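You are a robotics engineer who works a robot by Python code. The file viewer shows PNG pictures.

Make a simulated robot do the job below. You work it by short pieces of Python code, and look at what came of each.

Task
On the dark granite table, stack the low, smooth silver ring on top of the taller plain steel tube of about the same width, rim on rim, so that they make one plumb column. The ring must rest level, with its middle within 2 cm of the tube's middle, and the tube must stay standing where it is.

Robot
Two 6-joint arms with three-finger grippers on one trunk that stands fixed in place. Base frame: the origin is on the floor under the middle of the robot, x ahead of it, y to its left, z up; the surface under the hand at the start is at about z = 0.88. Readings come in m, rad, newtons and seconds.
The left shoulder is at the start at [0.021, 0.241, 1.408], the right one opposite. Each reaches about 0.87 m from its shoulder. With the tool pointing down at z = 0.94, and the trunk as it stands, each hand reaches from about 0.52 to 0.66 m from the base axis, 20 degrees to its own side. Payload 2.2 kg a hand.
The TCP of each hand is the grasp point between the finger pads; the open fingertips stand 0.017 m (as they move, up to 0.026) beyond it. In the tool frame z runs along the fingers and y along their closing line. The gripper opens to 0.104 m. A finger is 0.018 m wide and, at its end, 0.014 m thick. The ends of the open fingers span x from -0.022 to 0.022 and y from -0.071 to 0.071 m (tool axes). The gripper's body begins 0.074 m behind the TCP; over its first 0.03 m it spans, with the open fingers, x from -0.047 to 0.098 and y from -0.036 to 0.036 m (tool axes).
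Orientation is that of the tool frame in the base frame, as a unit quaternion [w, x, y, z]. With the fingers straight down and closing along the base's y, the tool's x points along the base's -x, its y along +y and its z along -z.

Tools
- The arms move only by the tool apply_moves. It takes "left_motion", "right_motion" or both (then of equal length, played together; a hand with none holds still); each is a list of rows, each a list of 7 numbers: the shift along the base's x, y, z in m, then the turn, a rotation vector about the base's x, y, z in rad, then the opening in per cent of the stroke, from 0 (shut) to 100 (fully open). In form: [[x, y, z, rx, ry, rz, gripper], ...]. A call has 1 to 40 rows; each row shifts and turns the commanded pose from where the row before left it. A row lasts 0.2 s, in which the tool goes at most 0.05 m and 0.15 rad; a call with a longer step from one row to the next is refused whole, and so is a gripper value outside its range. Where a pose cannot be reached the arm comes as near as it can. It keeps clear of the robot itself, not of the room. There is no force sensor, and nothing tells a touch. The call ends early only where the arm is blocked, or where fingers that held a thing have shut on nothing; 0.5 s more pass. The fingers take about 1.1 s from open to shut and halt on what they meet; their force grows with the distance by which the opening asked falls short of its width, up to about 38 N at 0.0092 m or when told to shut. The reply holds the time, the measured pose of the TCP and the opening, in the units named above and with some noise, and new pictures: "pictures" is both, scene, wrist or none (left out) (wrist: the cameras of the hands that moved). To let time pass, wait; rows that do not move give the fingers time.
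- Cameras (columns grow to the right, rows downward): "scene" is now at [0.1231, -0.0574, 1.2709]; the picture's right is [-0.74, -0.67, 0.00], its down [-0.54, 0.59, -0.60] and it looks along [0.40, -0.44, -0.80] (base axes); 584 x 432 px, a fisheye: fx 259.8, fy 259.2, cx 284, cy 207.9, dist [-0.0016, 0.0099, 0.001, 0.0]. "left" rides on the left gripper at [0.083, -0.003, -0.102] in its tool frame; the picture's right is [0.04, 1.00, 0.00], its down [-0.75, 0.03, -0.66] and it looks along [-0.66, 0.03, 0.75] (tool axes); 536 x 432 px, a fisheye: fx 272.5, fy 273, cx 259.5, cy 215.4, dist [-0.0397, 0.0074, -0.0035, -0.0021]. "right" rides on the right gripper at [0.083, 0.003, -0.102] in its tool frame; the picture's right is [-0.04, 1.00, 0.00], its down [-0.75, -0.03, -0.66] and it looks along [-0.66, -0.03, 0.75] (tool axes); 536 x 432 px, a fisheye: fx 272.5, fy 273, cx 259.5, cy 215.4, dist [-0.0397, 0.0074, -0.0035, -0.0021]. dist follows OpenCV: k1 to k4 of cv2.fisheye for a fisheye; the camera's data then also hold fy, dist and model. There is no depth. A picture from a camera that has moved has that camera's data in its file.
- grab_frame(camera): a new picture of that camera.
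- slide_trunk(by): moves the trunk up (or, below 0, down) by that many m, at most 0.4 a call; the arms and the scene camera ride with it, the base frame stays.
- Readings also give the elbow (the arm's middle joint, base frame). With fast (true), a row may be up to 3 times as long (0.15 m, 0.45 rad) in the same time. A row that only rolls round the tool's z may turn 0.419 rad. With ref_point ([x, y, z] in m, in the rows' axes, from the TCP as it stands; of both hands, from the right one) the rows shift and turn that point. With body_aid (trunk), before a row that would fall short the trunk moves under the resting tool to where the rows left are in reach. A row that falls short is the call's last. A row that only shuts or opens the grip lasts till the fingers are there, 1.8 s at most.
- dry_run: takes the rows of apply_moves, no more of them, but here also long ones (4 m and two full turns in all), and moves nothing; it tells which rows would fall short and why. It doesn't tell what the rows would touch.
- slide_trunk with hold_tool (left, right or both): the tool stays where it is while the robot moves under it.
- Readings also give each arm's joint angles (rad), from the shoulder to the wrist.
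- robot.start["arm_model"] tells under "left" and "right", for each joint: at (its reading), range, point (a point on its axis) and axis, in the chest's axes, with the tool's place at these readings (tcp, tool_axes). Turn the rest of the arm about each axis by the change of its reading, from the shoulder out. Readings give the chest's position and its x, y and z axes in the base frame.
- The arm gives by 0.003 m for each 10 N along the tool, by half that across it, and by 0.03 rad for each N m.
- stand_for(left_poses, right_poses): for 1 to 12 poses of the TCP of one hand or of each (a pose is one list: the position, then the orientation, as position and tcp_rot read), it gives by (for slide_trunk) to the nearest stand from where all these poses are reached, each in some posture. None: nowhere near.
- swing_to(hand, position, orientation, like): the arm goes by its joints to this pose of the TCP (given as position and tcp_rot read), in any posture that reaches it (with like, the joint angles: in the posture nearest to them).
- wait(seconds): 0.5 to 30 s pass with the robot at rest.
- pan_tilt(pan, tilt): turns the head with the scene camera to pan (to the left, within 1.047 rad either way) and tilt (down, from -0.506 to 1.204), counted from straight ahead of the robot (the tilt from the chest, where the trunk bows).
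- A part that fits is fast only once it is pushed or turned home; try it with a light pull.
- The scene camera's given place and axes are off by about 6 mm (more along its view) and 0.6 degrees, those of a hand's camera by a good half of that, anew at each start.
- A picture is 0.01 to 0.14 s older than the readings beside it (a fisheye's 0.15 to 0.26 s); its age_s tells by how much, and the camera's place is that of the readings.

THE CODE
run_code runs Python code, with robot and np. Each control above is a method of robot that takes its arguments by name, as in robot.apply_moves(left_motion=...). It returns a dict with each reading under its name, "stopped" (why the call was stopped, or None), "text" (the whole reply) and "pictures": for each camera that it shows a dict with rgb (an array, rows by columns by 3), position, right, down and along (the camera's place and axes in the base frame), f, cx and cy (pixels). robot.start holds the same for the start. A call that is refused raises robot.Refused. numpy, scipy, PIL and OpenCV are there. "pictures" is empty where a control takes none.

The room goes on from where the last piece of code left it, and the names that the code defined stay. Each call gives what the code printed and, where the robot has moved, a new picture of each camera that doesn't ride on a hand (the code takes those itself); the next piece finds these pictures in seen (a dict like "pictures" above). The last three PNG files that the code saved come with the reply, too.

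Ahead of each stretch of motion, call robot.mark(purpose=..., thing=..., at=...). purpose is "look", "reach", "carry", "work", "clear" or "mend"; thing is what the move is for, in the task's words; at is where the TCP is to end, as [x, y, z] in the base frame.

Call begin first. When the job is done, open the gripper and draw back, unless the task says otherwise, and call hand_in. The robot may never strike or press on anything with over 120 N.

Request:
begin()

```text
The code runs in /workdir/runs/start0.
time_s: 0.0
left_position: [0.5006, 0.2412, 0.9721]
left_tcp_rot: [0.0, 0.0, 1.0, 0.0]
left_gripper_width: 0.1039
left_joint angles: [0.433, 0.0, 0.0, 1.478, 0.0, -1.906, 0.0]
left_elbow: [0.193, 0.2424, 1.1094]
right_position: [0.4167, -0.4355, 1.0612]
right_tcp_rot: [-0.001, -0.001, 1.0, 0.001]
right_gripper_width: 0.104
right_joint angles: [0.267, 0.698, 0.0, 1.794, 0.752, -2.002, 0.157]
right_elbow: [0.1178, -0.461, 1.1623]
trunk travel left (down, up): [-0.6, 0.142]
chest position: [0.002, -0.001, 1.408]
chest axes: [[1.0, 0.0004, -0.0048], [-0.0004, 1.0, 0.0001], [0.0048, -0.0001, 1.0]]
head pan, tilt: [-0.833, 0.927]
at 0 s; pictures: scene
```

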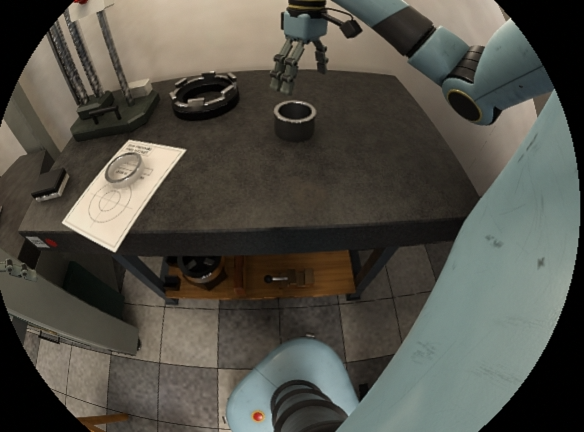

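```python
from PIL import Image
import cv2
print(robot.start.keys())
print(robot.start['text'])
print(robot.start['arm_model'])
P={}
for c in ['scene','left','right']:
    r=robot.grab_frame(camera=c)
    p=r['pictures'][c]; P[c]=p
    print(c,{k:v for k,v in p.items() if k!='rgb'})
    im=Image.fromarray(p['rgb']); im=im.resize((im.width*2,im.height*2),Image.LANCZOS); im.save(f'{c}0.png')
```

```text
dict_keys(['stopped', 'text', 'time_s', 'left_position', 'left_tcp_rot', 'left_gripper_width', 'left_joint angles', 'left_elbow', 'right_position', 'right_tcp_rot', 'right_gripper_width', 'right_joint angles', 'right_elbow', 'trunk travel left (down, up)', 'chest position', 'chest axes', 'head pan, tilt', 'pictures', 'arm_model'])
time_s: 0.0
left_position: [0.5006, 0.2412, 0.9721]
left_tcp_rot: [0.0, 0.0, 1.0, 0.0]
left_gripper_width: 0.1039
left_joint angles: [0.433, 0.0, 0.0, 1.478, 0.0, -1.906, 0.0]
left_elbow: [0.193, 0.2424, 1.1094]
right_position: [0.4167, -0.4355, 1.0612]
right_tcp_rot: [-0.001, -0.001, 1.0, 0.001]
right_gripper_width: 0.104
right_joint angles: [0.267, 0.698, 0.0, 1.794, 0.752, -2.002, 0.157]
right_elbow: [0.1178, -0.461, 1.1623]
trunk travel left (down, up): [-0.6, 0.142]
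chest position: [0.002, -0.001, 1.408]
chest axes: [[1.0, 0.0004, -0.0048], [-0.0004, 1.0, 0.0001], [0.0048, -0.0001, 1.0]]
head pan, tilt: [-0.833, 0.927]
{'left': {'at': [0.43284, 0.00017, 0.0, 1.47899, 0.00035, -1.90642, 0.0], 'range': [[-1.15192, 2.96706], [-0.40143, 2.56563], [0.0, 0.0], [0.03491, 2.51327], [-2.86234, 2.86234], [-2.00713, 2.00713], [-3.00197, 3.00197]], 'point': [[0.0195, 0.1704, 0.0002], [0.0195, 0.2413, 0.0002], [0.0627, 0.2413, -0.0932], [0.1912, 0.2414, -0.2985], [0.2969, 0.2414, -0.2932], [0.4999, 0.2414, -0.2211], [0.5002, 0.2414, -0.2761]], 'axis': [[0.0, -1.0, 0.0001], [0.9076, 0.0, 0.4198], [0.0, 0.0, 0.0], [0.0001, -1.0, 0.0], [-0.9423, 0.0, -0.3349], [0.0, -1.0, 0.0002], [-0.0058, 0.0002, 1.0]], 'slides': [False, False, False, False, False, False, False], 'tcp': [0.5011, 0.2413, -0.4332], 'tool_axes': [[-1.0, 0.0, -0.0058], [0.0, 1.0, -0.0002], [0.0058, -0.0002, -1.0]]}, 'right': {'at': [0.26738, 0.69831, 0.0, 1.79437, 0.75171, -2.00207, 0.15638], 'range': [[-1.15192, 2.96706], [-0.40143, 2.56563], [0.0, 0.0], [0.03491, 2.51327], [-2.86234, 2.86234], [-2.00713, 2.00713], [-3.00197, 3.00197]], 'point': [[0.0195, -0.1701, 0.0003], [0.0195, -0.241, 0.0003], [0.0404, -0.3072, -0.0758], [0.1184, -0.4617, -0.2452], [0.2217, -0.4663, -0.2225], [0.4146, -0.4356, -0.1317], [0.4148, -0.4356, -0.1867]], 'axis': [[0.0, -1.0, 0.0001], [-0.9644, 0.0, -0.2646], [0.0, 0.0, 0.0], [-0.1701, -0.7659, 0.62], [0.8954, 0.1426, 0.4218], [0.1567, -0.9876, 0.0012], [0.0043, -0.0005, -1.0]], 'slides': [False, False, False, False, False, False, False], 'tcp': [0.4155, -0.4357, -0.3438], 'tool_axes': [[-1.0, -0.0009, -0.0043], [-0.0009, 1.0, -0.0005], [0.0043, -0.0005, -1.0]]}}
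scene {'position': array([ 0.1231, -0.0574,  1.2709]), 'right': array([-7.390e-01, -6.737e-01,  2.000e-04]), 'down': array([-0.5386,  0.5907, -0.6008]), 'along': array([ 0.4046, -0.4441, -0.7994]), 'f': 259.8, 'cx': 284.0, 'cy': 207.9, 'fy': 259.2, 'dist': array([-0.0016,  0.0099,  0.001 ,  0.    ]), 'model': 'fisheye', 'age_s': 0.234}
left {'position': array([0.4189, 0.2378, 1.0722]), 'right': array([-3.910e-02,  9.993e-01,  5.000e-04]), 'down': array([0.7534, 0.0291, 0.657 ]), 'along': array([ 0.6564,  0.0261, -0.7539]), 'f': 272.5, 'cx': 259.5, 'cy': 215.4, 'fy': 273.0, 'dist': array([-0.0397,  0.0074, -0.0035, -0.0021]), 'model': 'fisheye', 'age_s': 0.234}
right {'position': array([ 0.3338, -0.4322,  1.1632]), 'right': array([ 3.910e-02,  9.993e-01, -9.000e-04]), 'down': array([ 0.7547, -0.0289,  0.6553]), 'along': array([ 0.6548, -0.0263, -0.7553]), 'f': 272.5, 'cx': 259.5, 'cy': 215.4, 'fy': 273.0, 'dist': array([-0.0397,  0.0074, -0.0035, -0.0021]), 'model': 'fisheye', 'age_s': 0.191}
at 0 s; pictures: scene0.png, left0.png, right0.png
```

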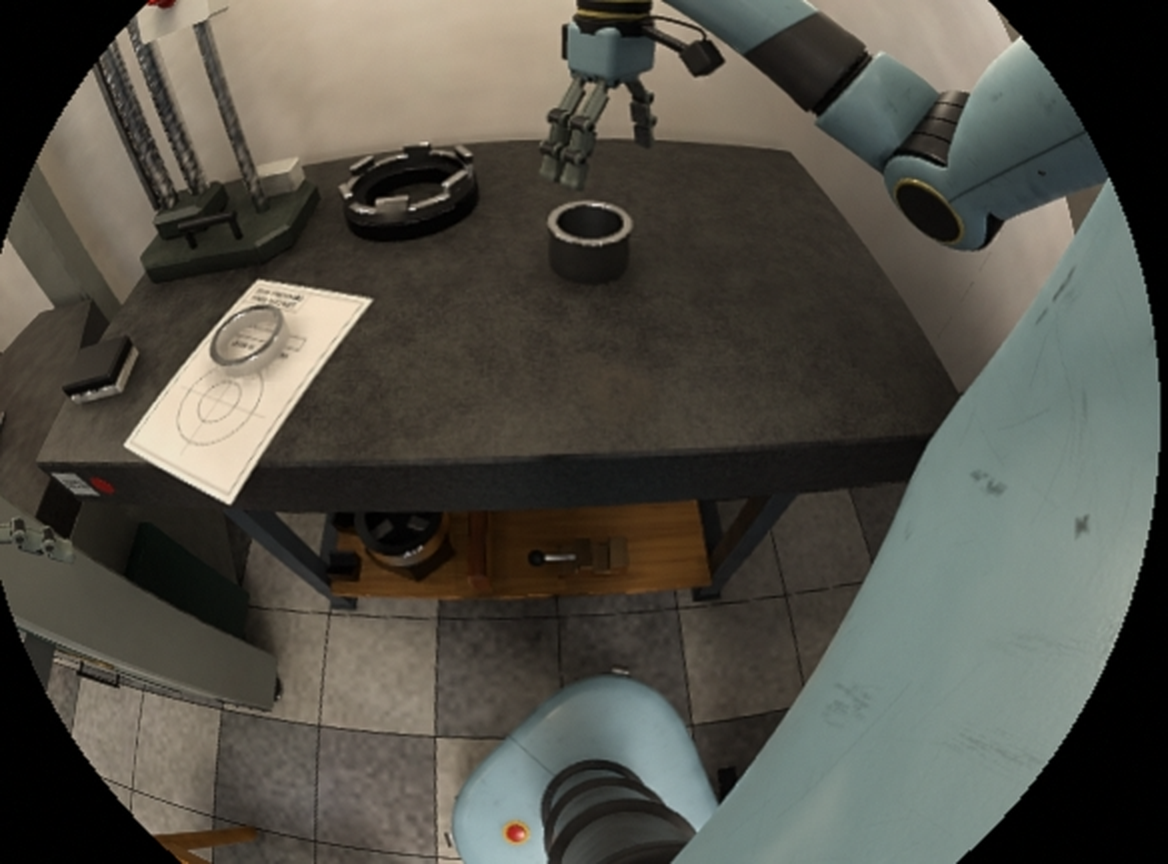

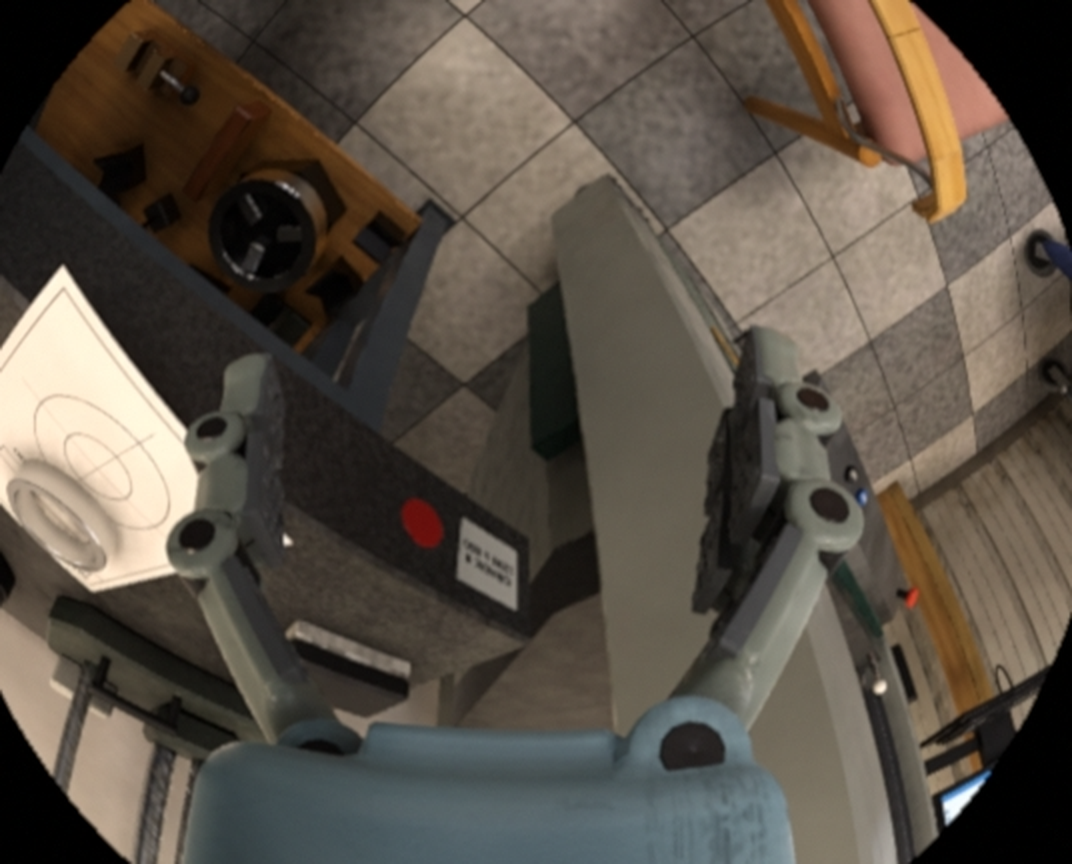

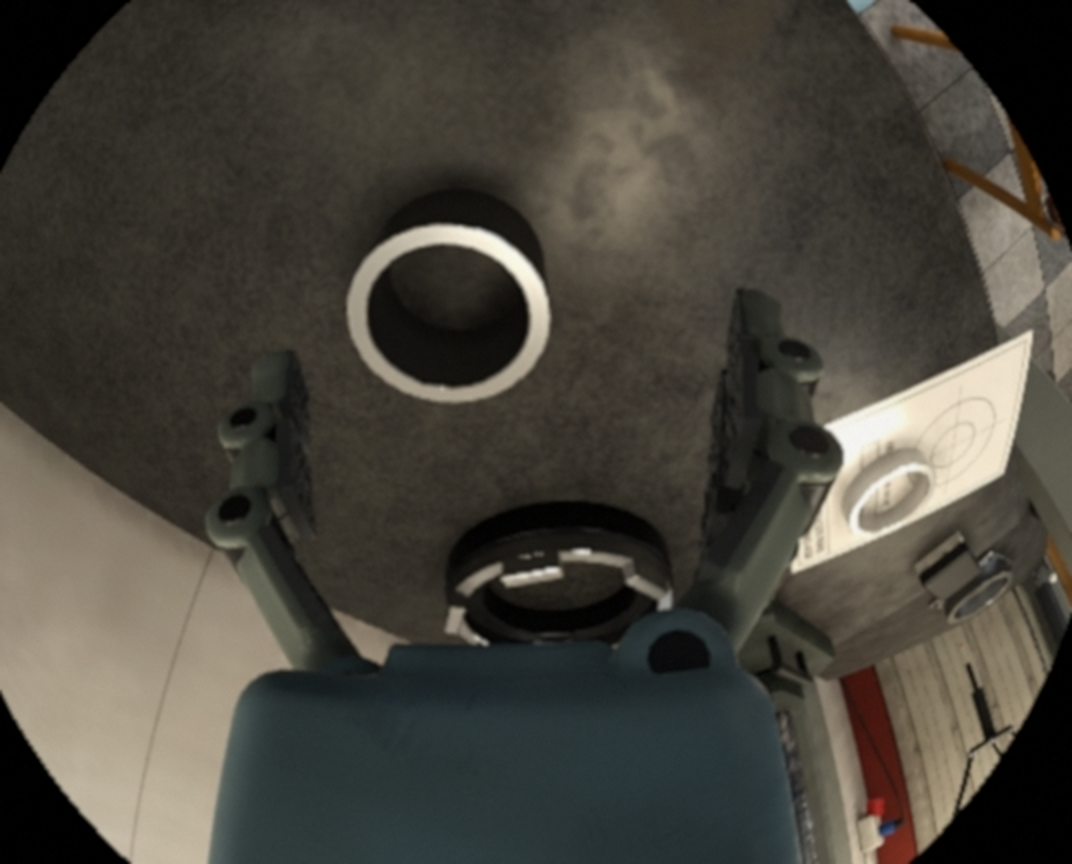

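```python
def proj(p,X):
    X=np.atleast_2d(X)-p['position']
    x=X@p['right'];y=X@p['down'];z=X@p['along']
    r=np.hypot(x,y);th=np.arctan2(r,z);k=p['dist']
    td=th*(1+k[0]*th**2+k[1]*th**4+k[2]*th**6+k[3]*th**8)
    s=td/np.maximum(r,1e-9)
    return np.stack([p['cx']+p['f']*x*s,p['cy']+p['fy']*y*s],1)
def ray(p,u,v):
    a=(u-p['cx'])/p['f'];b=(v-p['cy'])/p['fy'];td=np.hypot(a,b);k=p['dist'];th=td
    for i in range(20):
        th=td/(1+k[0]*th**2+k[1]*th**4+k[2]*th**6+k[3]*th**8)
    d=np.sin(th)*(a*p['right']+b*p['down'])/max(td,1e-9)+np.cos(th)*p['along']
    return d/np.linalg.norm(d)
def onz(p,u,v,z):
    d=ray(p,u,v);return p['position']+d*(z-p['position'][2])/d[2]
def tri(obs):
    A=np.zeros((3,3));b=np.zeros(3)
    for p,u,v in obs:
        d=ray(p,u,v);M=np.eye(3)-np.outer(d,d);A+=M;b+=M@p['position']
    X=np.linalg.solve(A,b)
    return X,[np.round(proj(p,X)[0]-[u,v],1) for p,u,v in obs]
def crop(p,x0,y0,x1,y1,s,name,curves=[],gamma=1.0):
    im=p['rgb'][y0:y1,x0:x1]
    im=(255*(im/255.)**gamma).astype(np.uint8)
    im=cv2.resize(im,None,fx=s,fy=s,interpolation=cv2.INTER_CUBIC)
    for X,col in curves:
        uv=(proj(p,X)-[x0,y0]+0.5)*s-0.5
        for q in uv: cv2.circle(im,(int(round(q[0])),int(round(q[1]))),1,col,-1)
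    if name: Image.fromarray(im).save(name)
    return im
crop(P['scene'],50,125,200,260,7,'a.png')
crop(P['right'],385,155,525,295,7,'b.png')
crop(P['left'],0,120,150,310,5,'c.png')
# paper corners
h=lambda u,v:((u-0.5)/2,(v-0.5)/2)
print(tri([(P['scene'],*h(230,504)),(P['left'],*h(63,265)),(P['right'],*h(1033,331))]))
print(tri([(P['scene'],*h(373,298)),(P['right'],*h(792,571))]))
print(tri([(P['scene'],*h(259,280)),(P['left'],*h(92,591)),(P['right'],*h(792,571))]))
print(tri([(P['scene'],*h(124,444)),(P['right'],*h(1006,473))]))
print(tri([(P['scene'],*h(590,223)),(P['right'],*h(449,311))]))
print(tri([(P['scene'],*h(248,336)),(P['right'],*h(889,497)),(P['left'],*h(56,524))]))
```

```text
(array([0.4839232 , 0.02028495, 0.88242264]), [array([2.4, 0.5]), array([ 1.5, -1.5]), array([1.4, 2.9])])
(array([ 0.6197291 , -0.24237628,  0.93435265]), [array([ -6.8, -16. ]), array([  1.6, -28.4])])
(array([ 0.79594592, -0.15769717,  0.88369832]), [array([1.6, 1. ]), array([ 0.6, -2.4]), array([1.3, 4.4])])
(array([0.6685433 , 0.10900687, 0.88347234]), [array([1.8, 2.1]), array([0.6, 2.8])])
(array([ 0.45669822, -0.46777791,  0.94192295]), [array([2. , 1.1]), array([2.4, 5. ])])
(array([ 0.66925786, -0.09773597,  0.8985169 ]), [array([2.3, 0.7]), array([1.9, 4.8]), array([ 1.2, -3. ])])
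at 0 s; pictures: a.png, b.png, c.png
```

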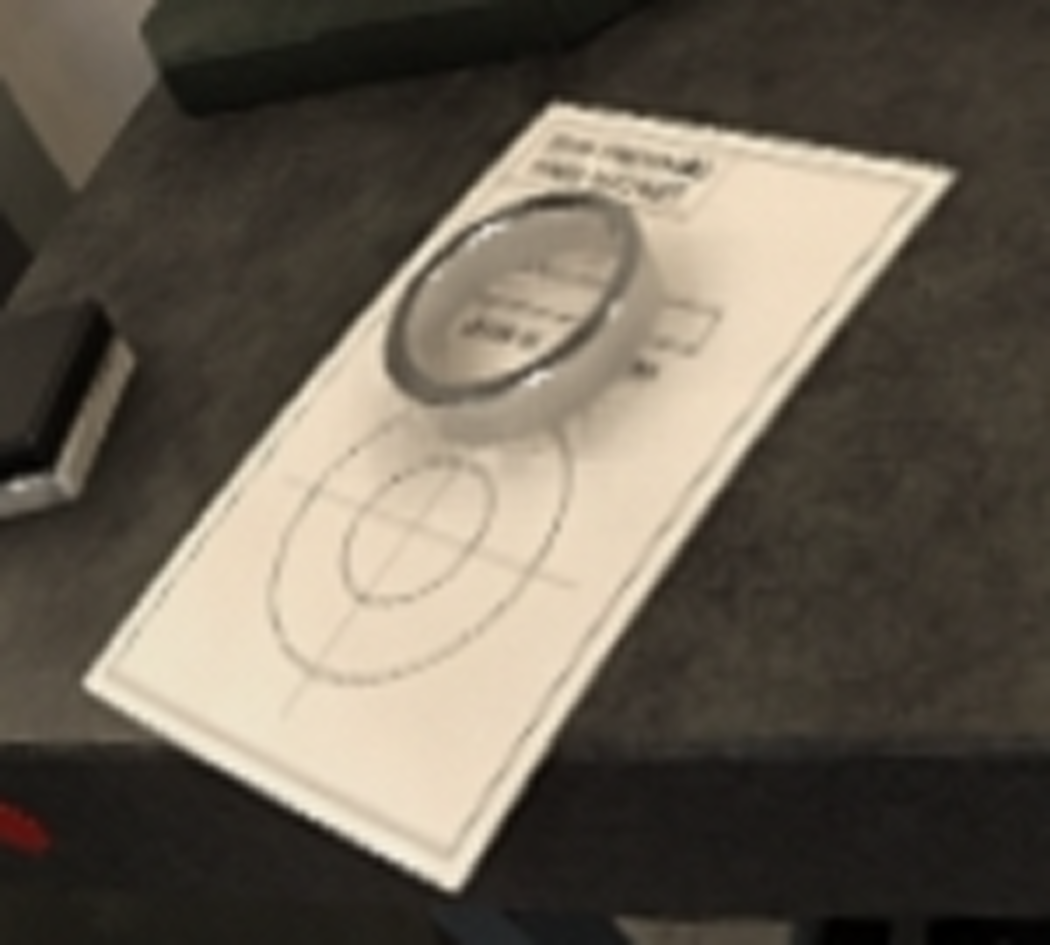

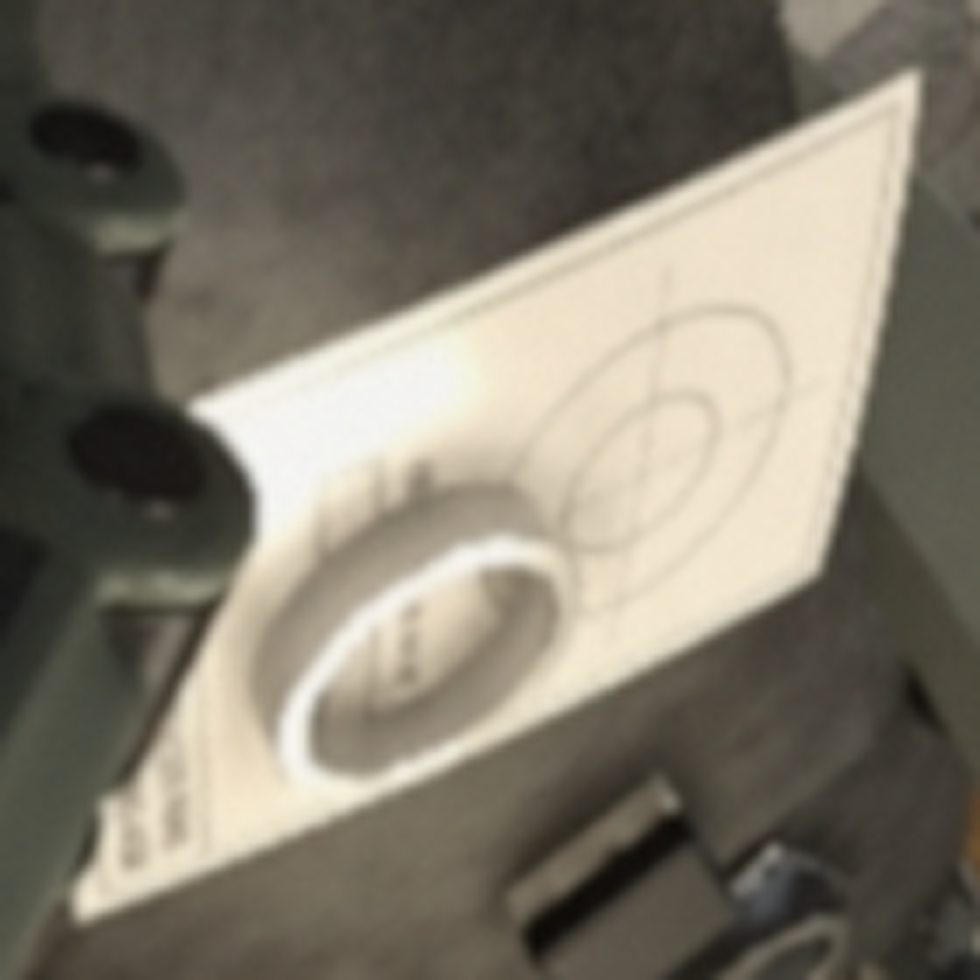

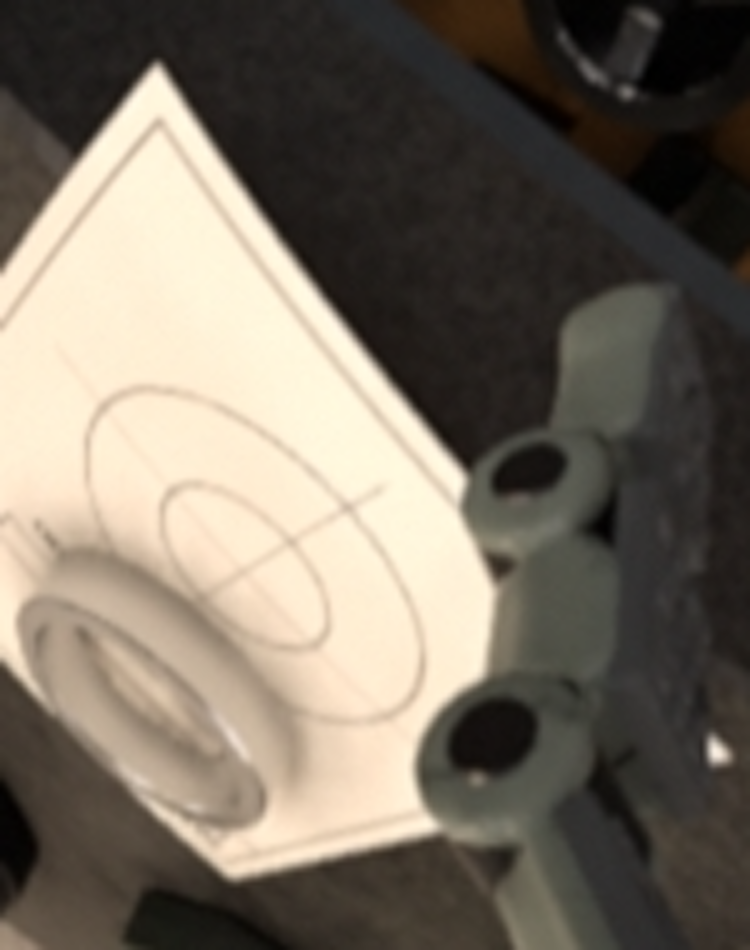

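```python
# average several frames to cut the grain
for c in ['scene','left','right']:
    fr=[robot.grab_frame(camera=c)['pictures'][c] for i in range(6)]
    p=dict(fr[0]); p['rgb']=np.mean([f['rgb'] for f in fr],0).round().astype(np.uint8)
    for k in ['position','right','down','along']: p[k]=np.mean([f[k] for f in fr],0)
    P[c]=p
    print(c,p['position'],np.std([f['position'] for f in fr],0))
crop(P['scene'],260,85,330,155,14,'a.png',gamma=0.7)
crop(P['right'],160,80,290,210,8,'b.png',gamma=0.7)
crop(P['scene'],90,135,160,205,14,'c.png')
```

```text
scene [ 0.1231 -0.0574  1.2709] [0. 0. 0.]
left [0.4189 0.2378 1.0722] [0.00000000e+00 0.00000000e+00 2.22044605e-16]
right [ 0.3338 -0.4322  1.1632] [5.55111512e-17 0.00000000e+00 0.00000000e+00]
at 0 s; pictures: a.png, b.png, c.png
```

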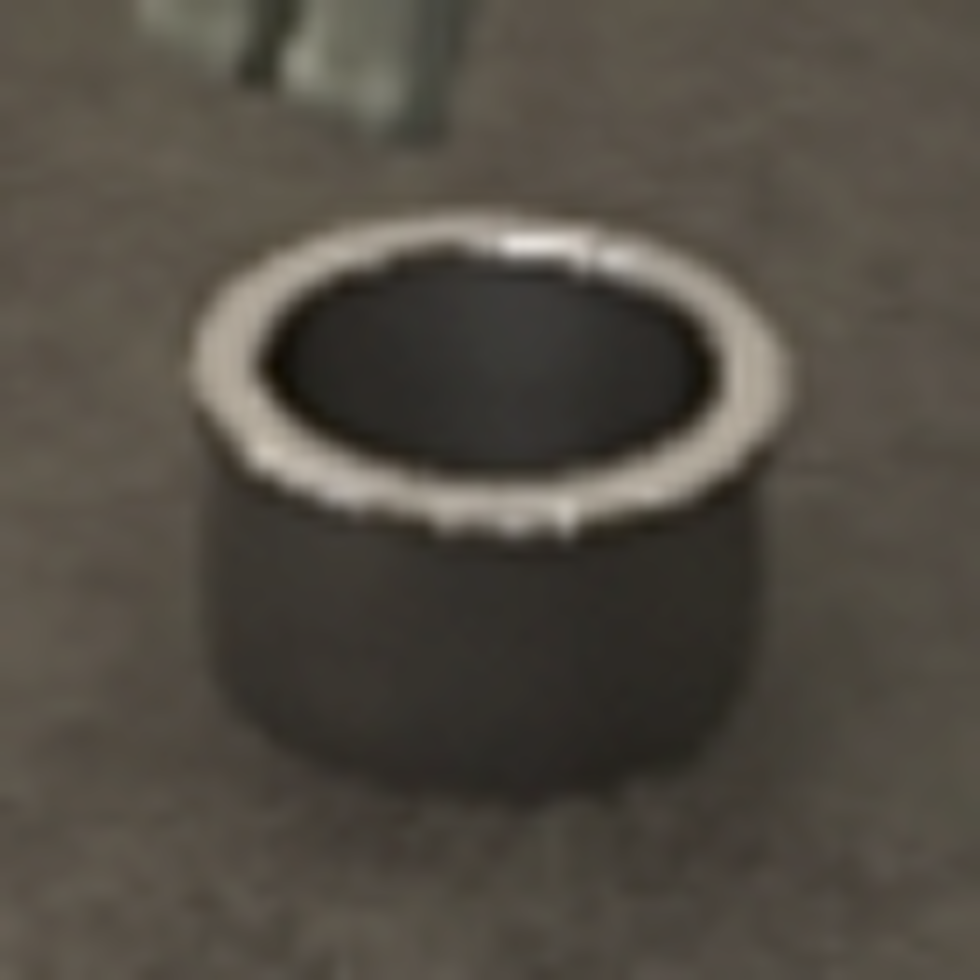

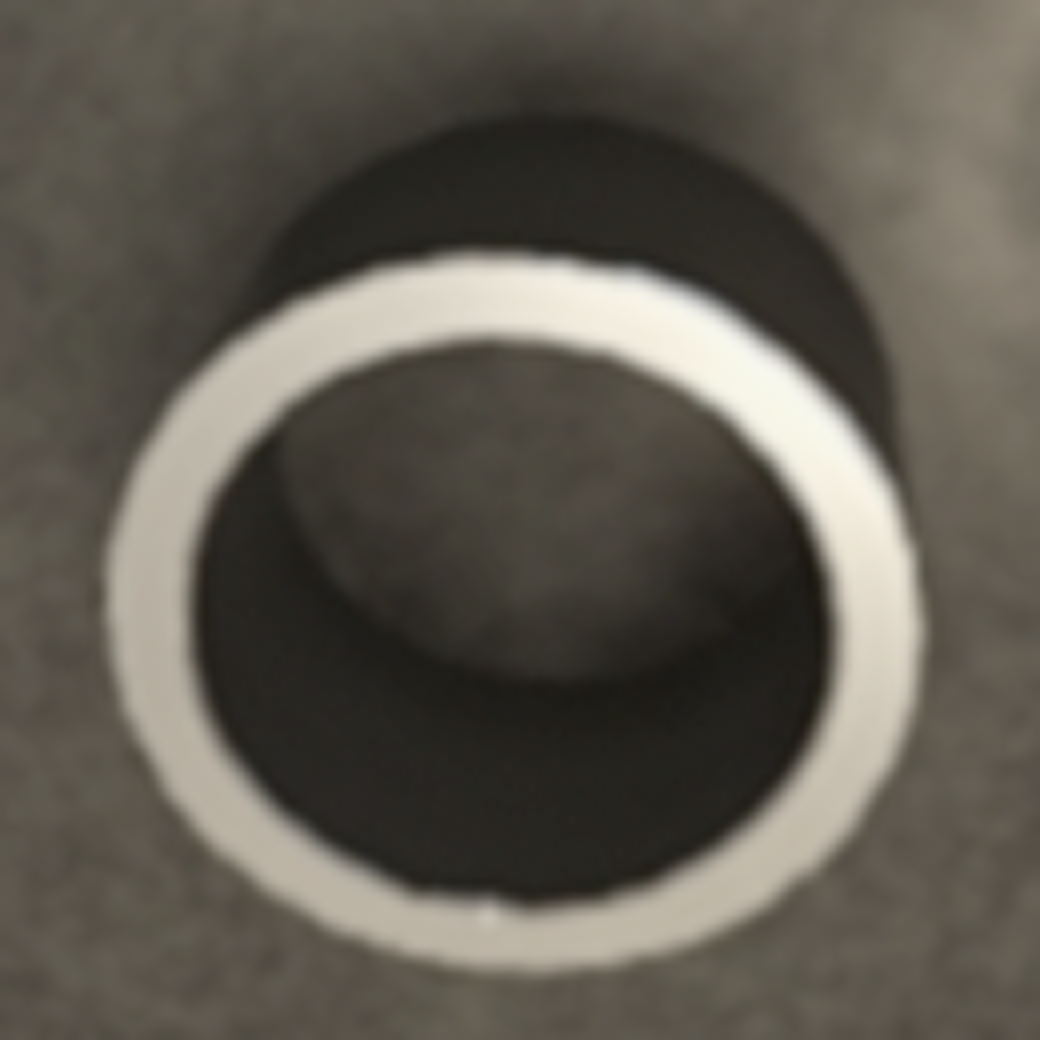

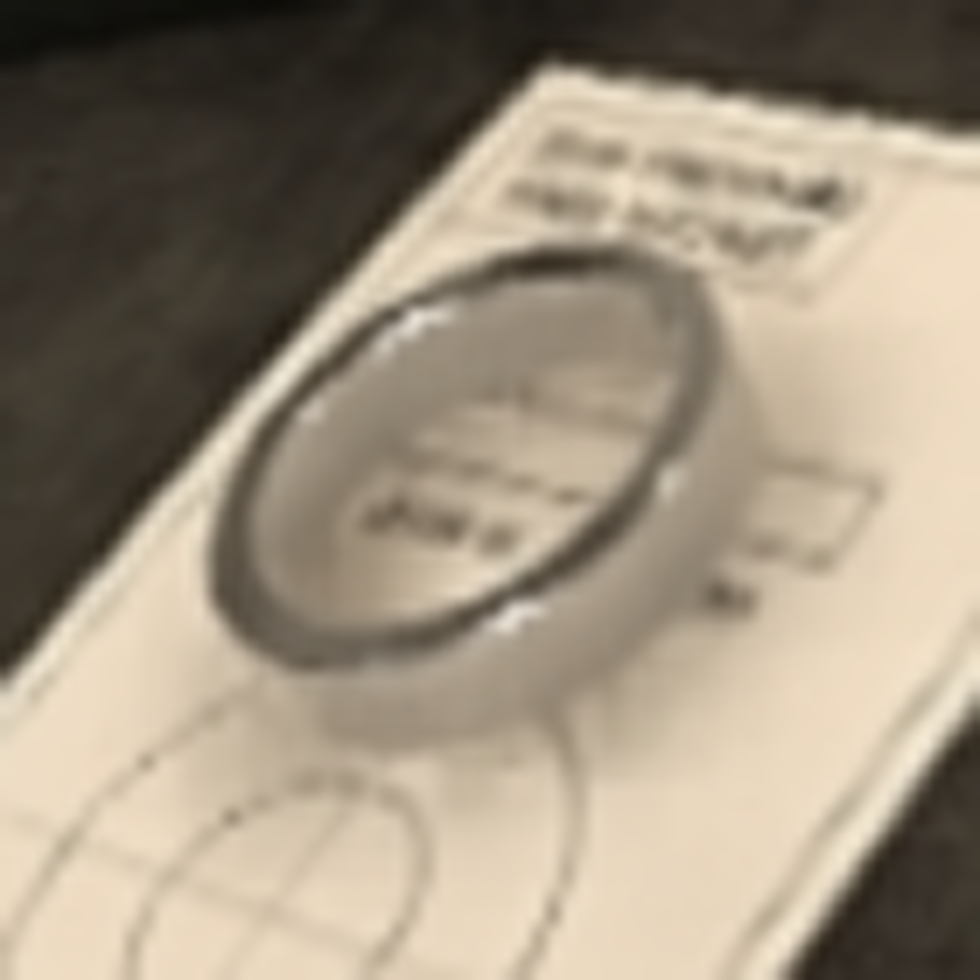

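```python
from scipy.optimize import least_squares
from scipy.spatial.transform import Rotation as Rot
def cv(x0,y0,s,pts): return np.array([[x0+(u+0.5)/s-0.5,y0+(v+0.5)/s-0.5] for u,v in pts])
V={'s0':('scene',P['scene']),'l0':('left',P['left']),'r0':('right',P['right'])}
def adj(p,e):
    q=dict(p);M=np.stack([p['right'],p['down'],p['along']],1)
    q['position']=p['position']+M@e[:3];M2=M@Rot.from_rotvec(e[3:]).as_matrix()
    q['right'],q['down'],q['along']=M2.T;return q
def circ(x,y,z,r,n=180):
    t=np.linspace(0,2*np.pi,n,endpoint=False);return np.stack([x+r*np.cos(t),y+r*np.sin(t),z+0*t],1)
def cdist(p,C,pts):
    uv=proj(p,C);out=[]
    for q in pts:
        i=np.argmin(((uv-q)**2).sum(1));t=uv[(i+1)%len(uv)]-uv[i-1];t/=np.linalg.norm(t)
        d=q-uv[i];out.append(d[0]*t[1]-d[1]*t[0])
    return np.array(out)
PT=[('A','s0',cv(50,125,7,[(459,896)])),('A','r0',cv(385,155,7,[(920,68)])),('A','l0',cv(0,120,5,[(159,58)])),
    ('B','s0',cv(50,125,7,[(81,686)])),('B','r0',cv(385,155,7,[(822,574)])),
    ('C','s0',cv(50,125,7,[(552,100)])),('C','r0',cv(385,155,7,[(74,924)])),('C','l0',cv(0,120,5,[(231,882)])),
    ('X','s0',cv(50,125,7,[(417,530)])),('X','r0',cv(385,155,7,[(644,471)])),('X','l0',cv(0,120,5,[(247,571)])),
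   ]
CI=[('to','r0',cv(160,80,8,[(500,249),(660,277),(800,369),(888,480),(925,630),(890,770),(790,884),(660,952),(530,971),(380,948),(230,860),(135,730),(105,600),(140,460),(240,339),(370,271)])),
    ('ti','r0',cv(160,80,8,[(505,336),(640,361),(760,447),(820,545),(835,630),(805,750),(720,845),(620,895),(540,905),(380,877),(260,795),(205,690),(193,600),(220,487),(290,402),(390,351)])),
    ('tb','r0',cv(160,80,8,[(555,114),(690,139),(800,213),(868,312),(430,142),(330,200),(270,262)])),
    ('tbi','r0',cv(160,80,8,[(560,683),(440,660),(340,585),(290,500),(690,660)])),
    ('to','s0',cv(260,85,14,[(190,368),(230,292),(340,232),(480,212),(620,232),(740,295),(793,382),(750,455),(640,512),(490,530),(340,503),(235,445)])),
    ('ti','s0',cv(260,85,14,[(255,365),(300,298),(400,257),(600,270),(685,310),(724,380),(680,437),(590,473),(490,482),(380,465),(290,420)])),
    ('tb','s0',cv(260,85,14,[(490,803),(360,782),(255,725),(620,790),(715,735)])),
    ('ro','s0',cv(90,135,14,[(590,240),(680,263),(725,345),(690,455),(610,548),(520,610),(420,655),(320,673),(240,640),(208,565),(235,455),(310,365),(400,295),(500,253)])),
    ('ri','s0',cv(90,135,14,[(570,278),(245,530),(270,600),(340,632),(450,607),(560,540),(640,450),(680,360)])),
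    ('rb','s0',cv(90,135,14,[(400,748),(500,727),(610,665),(700,575),(755,470)])),
    ('ro','r0',cv(385,155,7,[(505,535),(420,565),(340,630),(290,700),(278,745),(300,785),(555,560)])),
    ('ri','r0',cv(385,155,7,[(505,563),(548,580),(560,620),(520,690),(440,752),(360,777),(318,760),(307,725),(345,655),(420,592)])),
    ('rb','r0',cv(385,155,7,[(480,481),(400,507),(320,565),(265,635),(252,680)])),
    ('ro','l0',cv(0,120,5,[(19,625),(45,595),(266,805),(235,829),(160,797),(80,732),(35,670)])),
    ('rb','l0',cv(0,120,5,[(90,548),(160,575),(240,645),(290,720)])),
   ]
base=dict(zt=0.882,tx=0.457,ty=-0.468,tz=0.942,tro=0.048,tri=0.038,rx=0.669,ry=-0.098,rz=0.90,rro=0.048,rri=0.04,
          Ax=0.484,Ay=0.02,Bx=0.668,By=0.109,Cx=0.796,Cy=-0.158,Xx=0.61,Xy=-0.01)
cams=['scene','left','right']
def getc(d,n):
    return {'to':lambda:circ(d['tx'],d['ty'],d['tz'],d['tro']),'ti':lambda:circ(d['tx'],d['ty'],d['tz'],d['tri']),
      'tb':lambda:circ(d['tx'],d['ty'],d['zt'],d['tro']),'tbi':lambda:circ(d['tx'],d['ty'],d['zt'],d['tri']),
      'ro':lambda:circ(d['rx'],d['ry'],d['rz'],d['rro']),'ri':lambda:circ(d['rx'],d['ry'],d['rz'],d['rri']),
      'rb':lambda:circ(d['rx'],d['ry'],d['zt']+0.0005,d['rro']),'rbi':lambda:circ(d['rx'],d['ry'],d['zt']+0.0005,d['rri'])}[n]()
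def unpack(x):
    d=dict(zip(base,x));E={c:x[len(base)+6*i:len(base)+6*i+6] for i,c in enumerate(cams)};return d,E
def res(x,verbose=False):
    d,E=unpack(x);Q={k:adj(p,E[c]) for k,(c,p) in V.items()};o=[]
    for n,v,uv in PT:
        r=(proj(Q[v],[d[n+'x'],d[n+'y'],d['zt']+0.0005])-uv).ravel();o.append(r/0.5)
        if verbose: print(n,v,r.round(2))
    for n,v,uv in CI:
        r=cdist(Q[v],getc(d,n),uv);o.append(r/0.7)
        if verbose: print(n,v,r.mean().round(2),r.std().round(2))
    for c in cams:
        k=1 if c=='scene' else 0.6
        o.append(E[c]/(k*np.array([.004,.004,.006,.007,.007,.007])))
    return np.concatenate(o)
def solve():
    x0=np.r_[list(base.values()),np.zeros(18)]
    s=least_squares(res,x0,x_scale=0.01,diff_step=None)
    d,E=unpack(s.x);sd=np.sqrt(np.diag(np.linalg.inv(s.jac.T@s.jac)))
    res(s.x,True)
    for (k,v),e in zip(d.items(),sd): print(k,round(v,4),'+-',round(e,4))
    for c in cams: print(c,E[c].round(4))
    return d,E
D,E=solve()
```

```text
A s0 [-0.28 -0.32]
A r0 [ 0.15 -0.29]
A l0 [-0.05  0.01]
B s0 [-0.18  0.07]
B r0 [-0.36 -0.2 ]
C s0 [ 0.31 -0.06]
C r0 [0.11 0.23]
C l0 [ 0.3 -0.3]
X s0 [-0.48 -0.09]
X r0 [0.02 0.71]
X l0 [-0.21 -0.52]
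to r0 -0.09 0.28
ti r0 -0.06 0.33
tb r0 0.27 0.6
tbi r0 -0.06 0.22
to s0 -0.13 0.16
ti s0 0.38 0.16
tb s0 -0.09 0.23
ro s0 -0.16 0.14
ri s0 -0.01 0.28
rb s0 0.31 0.11
ro r0 0.1 0.79
ri r0 0.0 0.25
rb r0 0.03 0.15
ro l0 -0.06 0.43
rb l0 -0.12 0.15
zt 0.8801 +- 0.0027
tx 0.4614 +- 0.0024
ty -0.4725 +- 0.0027
tz 0.9373 +- 0.0026
tro 0.0505 +- 0.0005
tri 0.04 +- 0.0004
rx 0.6691 +- 0.003
ry -0.0951 +- 0.002
rz 0.9012 +- 0.0027
rro 0.0509 +- 0.0004
rri 0.0421 +- 0.0005
Ax 0.4819 +- 0.0024
Ay 0.0221 +- 0.0021
Bx 0.6713 +- 0.0035
By 0.1107 +- 0.0029
Cx 0.7995 +- 0.0039
Cy -0.1586 +- 0.0023
Xx 0.6202 +- 0.0029
Xy -0.0235 +- 0.0021
scene [-0.0003  0.0004  0.0016 -0.0071  0.0083 -0.0005]
left [-0.0002 -0.0031  0.003   0.0052  0.0032  0.0008]
right [ 0.0002  0.0032 -0.0037 -0.0015  0.0001  0.0035]
at 0 s; pictures: none, as the robot has not moved
```

```python
R0=np.diag([-1.,1,-1])
def Ry(yaw): return Rot.from_euler('z',yaw,degrees=True).as_matrix()@R0
def quat(R): q=Rot.from_matrix(R).as_quat(); return [q[3],q[0],q[1],q[2]]
def q2R(q): return Rot.from_quat([q[1],q[2],q[3],q[0]]).as_matrix()
AM=robot.start['arm_model']['right']
def fk(q):
    R=np.eye(3);t=np.zeros(3)
    for i in range(7):
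        a=np.array(AM['axis'][i]);pt=np.array(AM['point'][i])
        Ri=Rot.from_rotvec(a*(q[i]-AM['at'][i])).as_matrix()
        t=t+R@(pt-Ri@pt);R=R@Ri
    return R@np.array(AM['tcp'])+t,R@np.array(AM['tool_axes']).T
CH=np.array(robot.start['chest position']);CA=np.array(robot.start['chest axes']).T
def ik(p,R,dz,q0=None):
    idx=[0,1,3,4,5,6];q=np.array(AM['at'] if q0 is None else q0,float)
    def f(x):
        q[idx]=x;a,b=fk(q);return np.r_[CH+[0,0,dz]+CA@a-p,0.3*Rot.from_matrix(CA@b@R.T).as_rotvec()]
    s=least_squares(f,q[idx]);f(s.x);return q.round(2),round(np.linalg.norm(s.fun),4)
rc=np.array([D['rx'],D['ry']]);tc=np.array([D['tx'],D['ty']])
for yaw in [-50,-65,-77,-90]:
    R=Ry(yaw);g=np.r_[rc-0.044*R[:2,1],0.908]
    for yp in [yaw,-45,-20]:
        R2=Ry(yp);pl=np.r_[tc-0.044*R2[:2,1],1.0]
        print(yaw,yp,g.round(3),pl.round(3),robot.stand_for(right_poses=[list(g)+quat(R),list(pl)+quat(R2)])['text'])
    for dz in [-0.07,-0.09,-0.12]:
        print('   ',dz,ik(g,R,dz),ik(np.r_[tc-0.044*R[:2,1],1.0],R,dz))
# surroundings of the left hand
for n,uv in [('table corner',(38,462)),('table edge',(300,463)),('table edge',(900,437))]: print(n,onz(adj(P['scene'],E['scene']),*h(*uv),0.88))
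crop(P['scene'],0,130,160,370,4,'a.png',gamma=0.7)
crop(P['left'],230,60,480,400,3,'b.png',gamma=0.7)
```

```text
-50 -50 [ 0.635 -0.123  0.908] [ 0.428 -0.501  1.   ] by: -0.2
-50 -45 [ 0.635 -0.123  0.908] [ 0.43  -0.504  1.   ] by: -0.2
-50 -20 [ 0.635 -0.123  0.908] [ 0.446 -0.514  1.   ] by: -0.2
    -0.07 (array([ 1.1 , -0.18,  0.  ,  0.28, -0.08, -1.38,  1.05]), np.float64(0.0)) (array([ 0.31,  0.82,  0.  ,  1.63,  0.83, -1.92,  0.92]), np.float64(0.0))
    -0.09 (array([ 1.03, -0.19,  0.  ,  0.48, -0.1 , -1.51,  1.04]), np.float64(0.0)) (array([ 0.34,  0.84,  0.  ,  1.65,  0.86, -1.96,  0.94]), np.float64(0.0))
    -0.12 (array([ 1.01, -0.19,  0.  ,  0.62, -0.1 , -1.63,  1.03]), np.float64(0.0)) (array([ 0.39,  0.86,  0.  ,  1.67,  0.9 , -2.02,  0.96]), np.float64(0.0))
-65 -65 [ 0.629 -0.114  0.908] [ 0.422 -0.491  1.   ] by: -0.2
-65 -45 [ 0.629 -0.114  0.908] [ 0.43  -0.504  1.   ] by: -0.2
-65 -20 [ 0.629 -0.114  0.908] [ 0.446 -0.514  1.   ] by: -0.2
    -0.07 (array([ 1.02, -0.2 ,  0.  ,  0.42, -0.1 , -1.45,  1.32]), np.float64(0.0)) (array([ 0.29,  0.82,  0.  ,  1.67,  0.84, -1.92,  1.21]), np.float64(0.0))
    -0.09 (array([ 0.99, -0.2 ,  0.  ,  0.55, -0.11, -1.55,  1.31]), np.float64(0.0)) (array([ 0.31,  0.84,  0.  ,  1.69,  0.88, -1.96,  1.23]), np.float64(0.0))
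    -0.12 (array([ 0.98, -0.21,  0.  ,  0.67, -0.12, -1.65,  1.3 ]), np.float64(0.0)) (array([ 0.36,  0.87,  0.  ,  1.72,  0.92, -2.02,  1.26]), np.float64(0.0))
-77 -77 [ 0.626 -0.105  0.908] [ 0.419 -0.482  1.   ] by: -0.2
-77 -45 [ 0.626 -0.105  0.908] [ 0.43  -0.504  1.   ] by: -0.2
-77 -20 [ 0.626 -0.105  0.908] [ 0.446 -0.514  1.   ] by: -0.2
    -0.07 (array([ 1.01, -0.21,  0.  ,  0.45, -0.11, -1.46,  1.54]), np.float64(0.0)) (array([ 0.28,  0.81,  0.  ,  1.7 ,  0.84, -1.93,  1.45]), np.float64(0.0))
    -0.09 (array([ 0.98, -0.22,  0.  ,  0.57, -0.12, -1.55,  1.53]), np.float64(0.0)) (array([ 0.3 ,  0.83,  0.  ,  1.72,  0.88, -1.97,  1.47]), np.float64(0.0))
    -0.12 (array([ 0.97, -0.23,  0.  ,  0.68, -0.13, -1.66,  1.52]), np.float64(0.0)) (array([ 0.35,  0.86,  0.  ,  1.75,  0.92, -2.03,  1.5 ]), np.float64(0.0))
-90 -90 [ 0.625 -0.095  0.908] [ 0.417 -0.472  1.   ] by: -0.2
-90 -45 [ 0.625 -0.095  0.908] [ 0.43  -0.504  1.   ] by: -0.2
-90 -20 [ 0.625 -0.095  0.908] [ 0.446 -0.514  1.   ] by: -0.2
    -0.07 (array([ 1.02, -0.23,  0.  ,  0.42, -0.12, -1.45,  1.78]), np.float64(0.0)) (array([ 0.27,  0.79,  0.  ,  1.73,  0.83, -1.95,  1.69]), np.float64(0.0))
    -0.09 (array([ 0.99, -0.24,  0.  ,  0.55, -0.13, -1.54,  1.77]), np.float64(0.0)) (array([ 0.3 ,  0.82,  0.  ,  1.75,  0.87, -1.99,  1.71]), np.float64(0.0))
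    -0.12 (array([ 0.97, -0.24,  0.  ,  0.67, -0.14, -1.65,  1.76]), np.float64(0.0)) (array([ 0.35,  0.84,  0.  ,  1.77,  0.91, -2.05,  1.74]), np.float64(0.0))
table corner [0.77849592 0.25092795 0.88      ]
table edge [ 0.46675885 -0.05967538  0.88      ]
table edge [ 0.03875176 -0.48877853  0.88      ]
at 0 s; pictures: scene, a.png, b.png
```

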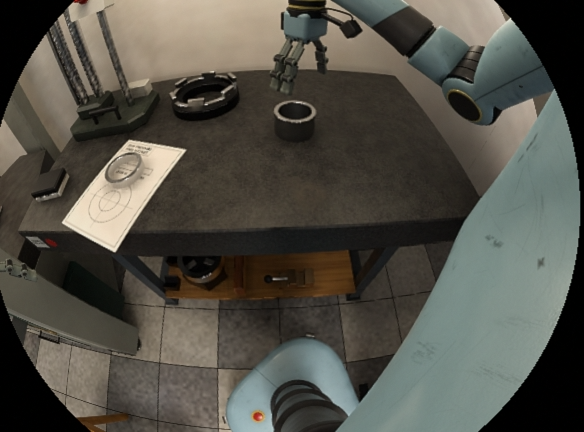

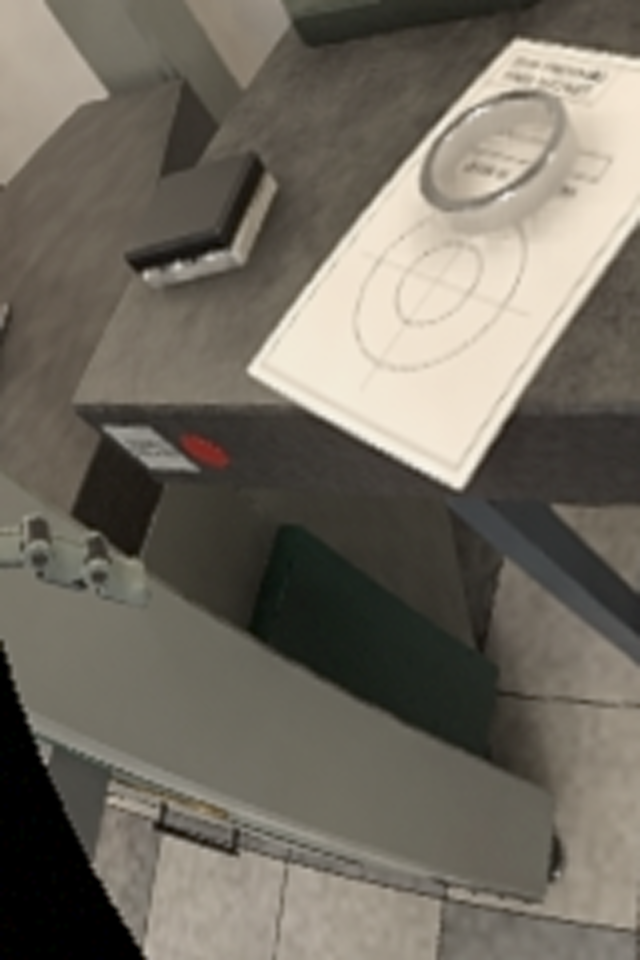

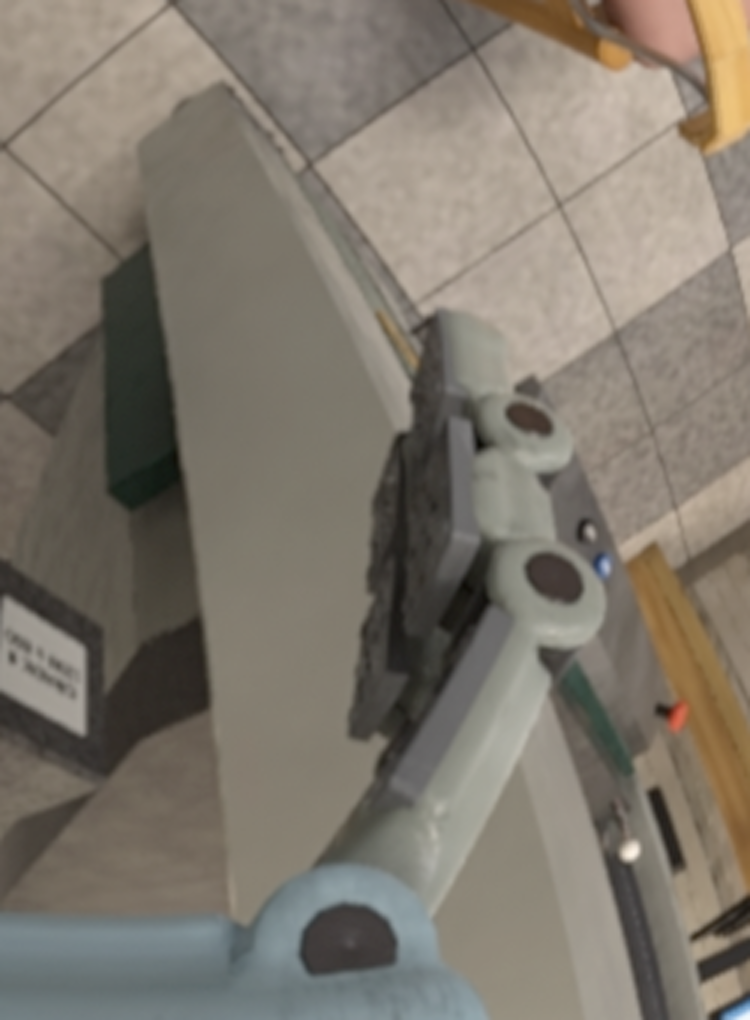

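```python
S=adj(P['scene'],E['scene']);L=adj(P['left'],E['left'])
a=cv(0,130,4,[(546,900),(555,793)]);b=cv(230,60,3,[(222,83),(138,148)])
for i in range(2): print('cab foot',tri([(S,*a[i]),(L,*b[i])]),onz(S,*a[i],0),onz(L,*b[i],0))
for uv in cv(230,60,3,[(170,350),(200,600),(228,880),(300,200),(400,430),(530,750),(590,1000)]):
    d=ray(L,*uv);print('L az',np.degrees(np.arctan2(d[1],d[0])).round(1),'el',np.degrees(np.arcsin(d[2])).round(1))
for uv in cv(0,130,4,[(0,480),(250,630),(490,760),(0,720),(250,840),(450,885)]):
    d=ray(S,*uv);print('S az',np.degrees(np.arctan2(d[1],d[0])).round(1),'el',np.degrees(np.arcsin(d[2])).round(1))
p0=np.array(robot.start['right_position'])
for yaw in [0,-30,-50,-65,-77,-90]:
    R=Ry(yaw);g=np.r_[rc-0.044*R[:2,1],0.908];pl=np.r_[tc-0.044*R[:2,1],0.99]
    print(yaw,robot.stand_for(right_poses=[list(g)+quat(R)])['text'],robot.stand_for(right_poses=[list(g+[0,0,0.06])+quat(R)])['text'],robot.stand_for(right_poses=[list(pl)+quat(R)])['text'])
R=Ry(-65);g=np.r_[rc-0.044*R[:2,1],0.908]
print(robot.dry_run(right_motion=[list(g+[0,0,.06]-p0)+[0,0,np.radians(-65),40],[0,0,-.06,0,0,0,40]])['text'])
```

```text
cab foot (array([0.65966717, 0.41652882, 0.03791739]), [array([-0.1,  0.8]), array([-0.8,  0.6])]) [6.79142855e-01 4.28287469e-01 2.22044605e-16] [0.66558597 0.42600551 0.        ]
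cab foot (array([0.75405061, 0.3145479 , 0.0527742 ]), [array([0. , 0.8]), array([-0.7,  0.7])]) [0.7848338  0.32833697 0.        ] [0.76817775 0.32110125 0.        ]
L az 13.0 el -57.0
L az 12.5 el -39.4
L az 12.4 el -19.4
L az 38.0 el -64.1
L az 35.6 el -46.9
L az 36.0 el -22.8
L az 35.6 el -4.4
S az 31.0 el -27.0
S az 30.0 el -41.4
S az 30.0 el -55.2
S az 42.1 el -31.5
S az 43.2 el -44.7
S az 42.1 el -54.9
0 by: None by: None by: -0.1
-30 by: -0.2 by: -0.2 by: -0.1
-50 by: -0.2 by: None by: 0.0
-65 by: -0.2 by: None by: 0.0
-77 by: -0.2 by: -0.1 by: 0.0
-90 by: -0.2 by: None by: 0.0
right hand would fall short: row 1, 2 (row 1: joint 5 at its end (1 is at the shoulder); short by 0.385 m and 1.1 rad; the last pose is in reach with the trunk moved by -0.05 m; with body_aid the robot looks for a place from which the rows are in reach)
at 0 s; pictures: scene
```

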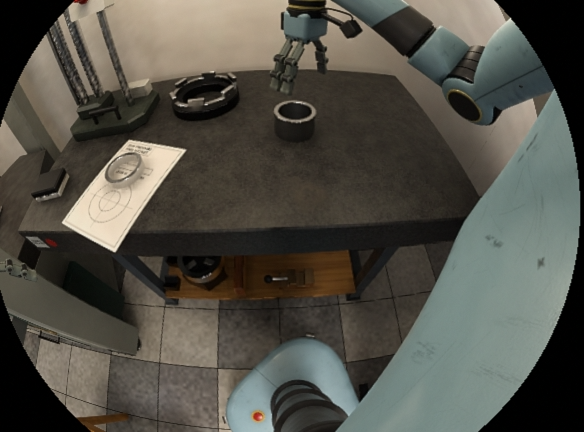

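```python
YAW=-65;RG=Ry(YAW);OFF=0.0435
g=np.r_[rc-OFF*RG[:2,1],0.908]
def smooth(n): t=np.arange(n+1)/n; return t*t*(3-2*t)
def bez(ctrl,s):
    from math import comb
    ctrl=np.array(ctrl,float);n=len(ctrl)-1
    f=lambda t:sum(comb(n,i)*np.outer((1-t)**(n-i)*t**i,ctrl[i]) for i in range(n+1))
    tt=np.linspace(0,1,400);X=f(tt);l=np.r_[0,np.cumsum(np.linalg.norm(np.diff(X,axis=0),axis=1))]
    return f(np.interp(s*l[-1],l,tt))
print('toothed ring',tri([(S,*h(408,182)),(adj(P['right'],E['right']),*h(560,603))]))
s=smooth(14);a=p0+[0,0,-0.075]
X=bez([a,[0.53,-0.40,a[2]],[g[0]-0.01,g[1]-0.05,a[2]],[g[0],g[1],0.955]],s)
for x,si in zip(X,s): print(x.round(3),ik(x,Ry(YAW*si),-0.075))
robot.mark(purpose='reach',thing='silver ring',at=[float(v) for v in g])
r=robot.slide_trunk(by=-0.075);print(r['text'])
a=np.array(r['right_position'])
X=bez([a,[0.53,-0.40,a[2]],[g[0]-0.01,g[1]-0.05,a[2]],[g[0],g[1],0.955]],s)
rows=[list(X[i+1]-X[i])+[0,0,np.radians(YAW)*(s[i+1]-s[i]),100-55*s[i+1]] for i in range(14)]
print(robot.dry_run(right_motion=rows)['text'])
```

```text
toothed ring (array([ 0.76014671, -0.41284716,  0.91699995]), [array([0.4, 0.7]), array([0.1, 1.3])])
[ 0.417 -0.436  0.986] (array([ 0.27,  0.69,  0.  ,  1.79,  0.75, -2.  ,  0.16]), np.float64(0.0))
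[ 0.422 -0.434  0.986] (array([ 0.29,  0.67,  0.  ,  1.78,  0.72, -2.01,  0.16]), np.float64(0.0))
[ 0.437 -0.427  0.986] (array([ 0.34,  0.61,  0.  ,  1.73,  0.65, -2.04,  0.17]), np.float64(0.0))
[ 0.458 -0.413  0.986] (array([ 0.41,  0.53,  0.  ,  1.67,  0.55, -2.06,  0.19]), np.float64(0.0))
[ 0.482 -0.392  0.986] (array([ 0.48,  0.43,  0.  ,  1.6 ,  0.43, -2.08,  0.24]), np.float64(0.0))
[ 0.507 -0.364  0.985] (array([ 0.55,  0.32,  0.  ,  1.53,  0.31, -2.07,  0.32]), np.float64(0.0))
[ 0.531 -0.331  0.985] (array([ 0.61,  0.22,  0.  ,  1.45,  0.2 , -2.06,  0.42]), np.float64(0.0))
[ 0.554 -0.295  0.983] (array([ 0.67,  0.12,  0.  ,  1.36,  0.11, -2.02,  0.54]), np.float64(0.0))
[ 0.574 -0.257  0.981] (array([ 0.72,  0.03,  0.  ,  1.26,  0.03, -1.98,  0.68]), np.float64(0.0))
[ 0.591 -0.22   0.978] (array([ 0.78, -0.04,  0.  ,  1.15, -0.03, -1.92,  0.82]), np.float64(0.0))
[ 0.606 -0.186  0.974] (array([ 0.83, -0.1 ,  0.  ,  1.03, -0.07, -1.86,  0.97]), np.float64(0.0))
[ 0.617 -0.157  0.969] (array([ 0.89, -0.15,  0.  ,  0.91, -0.1 , -1.79,  1.1 ]), np.float64(0.0))
[ 0.624 -0.133  0.963] (array([ 0.93, -0.19,  0.  ,  0.79, -0.11, -1.73,  1.2 ]), np.float64(0.0))
[ 0.629 -0.118  0.958] (array([ 0.97, -0.21,  0.  ,  0.7 , -0.12, -1.68,  1.28]), np.float64(0.0))
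[ 0.63  -0.113  0.955] (array([ 0.98, -0.21,  0.  ,  0.67, -0.12, -1.66,  1.3 ]), np.float64(0.0))
time_s: 1.5
left_position: [0.5009, 0.2407, 0.8978]
left_tcp_rot: [0.001, 0.0, 1.0, 0.0]
left_gripper_width: 0.1039
left_joint angles: [0.436, 0.0, 0.0, 1.491, 0.0, -1.911, 0.0]
left_elbow: [0.1918, 0.2416, 1.0353]
right_position: [0.4168, -0.4356, 0.9861]
right_tcp_rot: [0.0, -0.001, 1.0, 0.001]
right_gripper_width: 0.104
right_joint angles: [0.269, 0.707, 0.0, 1.805, 0.763, -2.0, 0.166]
right_elbow: [0.1179, -0.4653, 1.0875]
trunk travel left (down, up): [-0.525, 0.217]
chest position: [0.0041, -0.0001, 1.3326]
chest axes: [[0.9999, 0.0, -0.0143], [0.0, 1.0, 0.0], [0.0143, 0.0, 0.9999]]
head pan, tilt: [-0.833, 0.927]
right hand would fall short: row 2, 3, 4, 5, 6, 7, 8, 9, 10 (row 2: joint 5 at its end (1 is at the shoulder); short by 0.009 m and 0.017 rad; another posture of the arm reaches the last pose; with body_aid the robot looks for a place from which the rows are in reach)
at 1 s; pictures: scene
```

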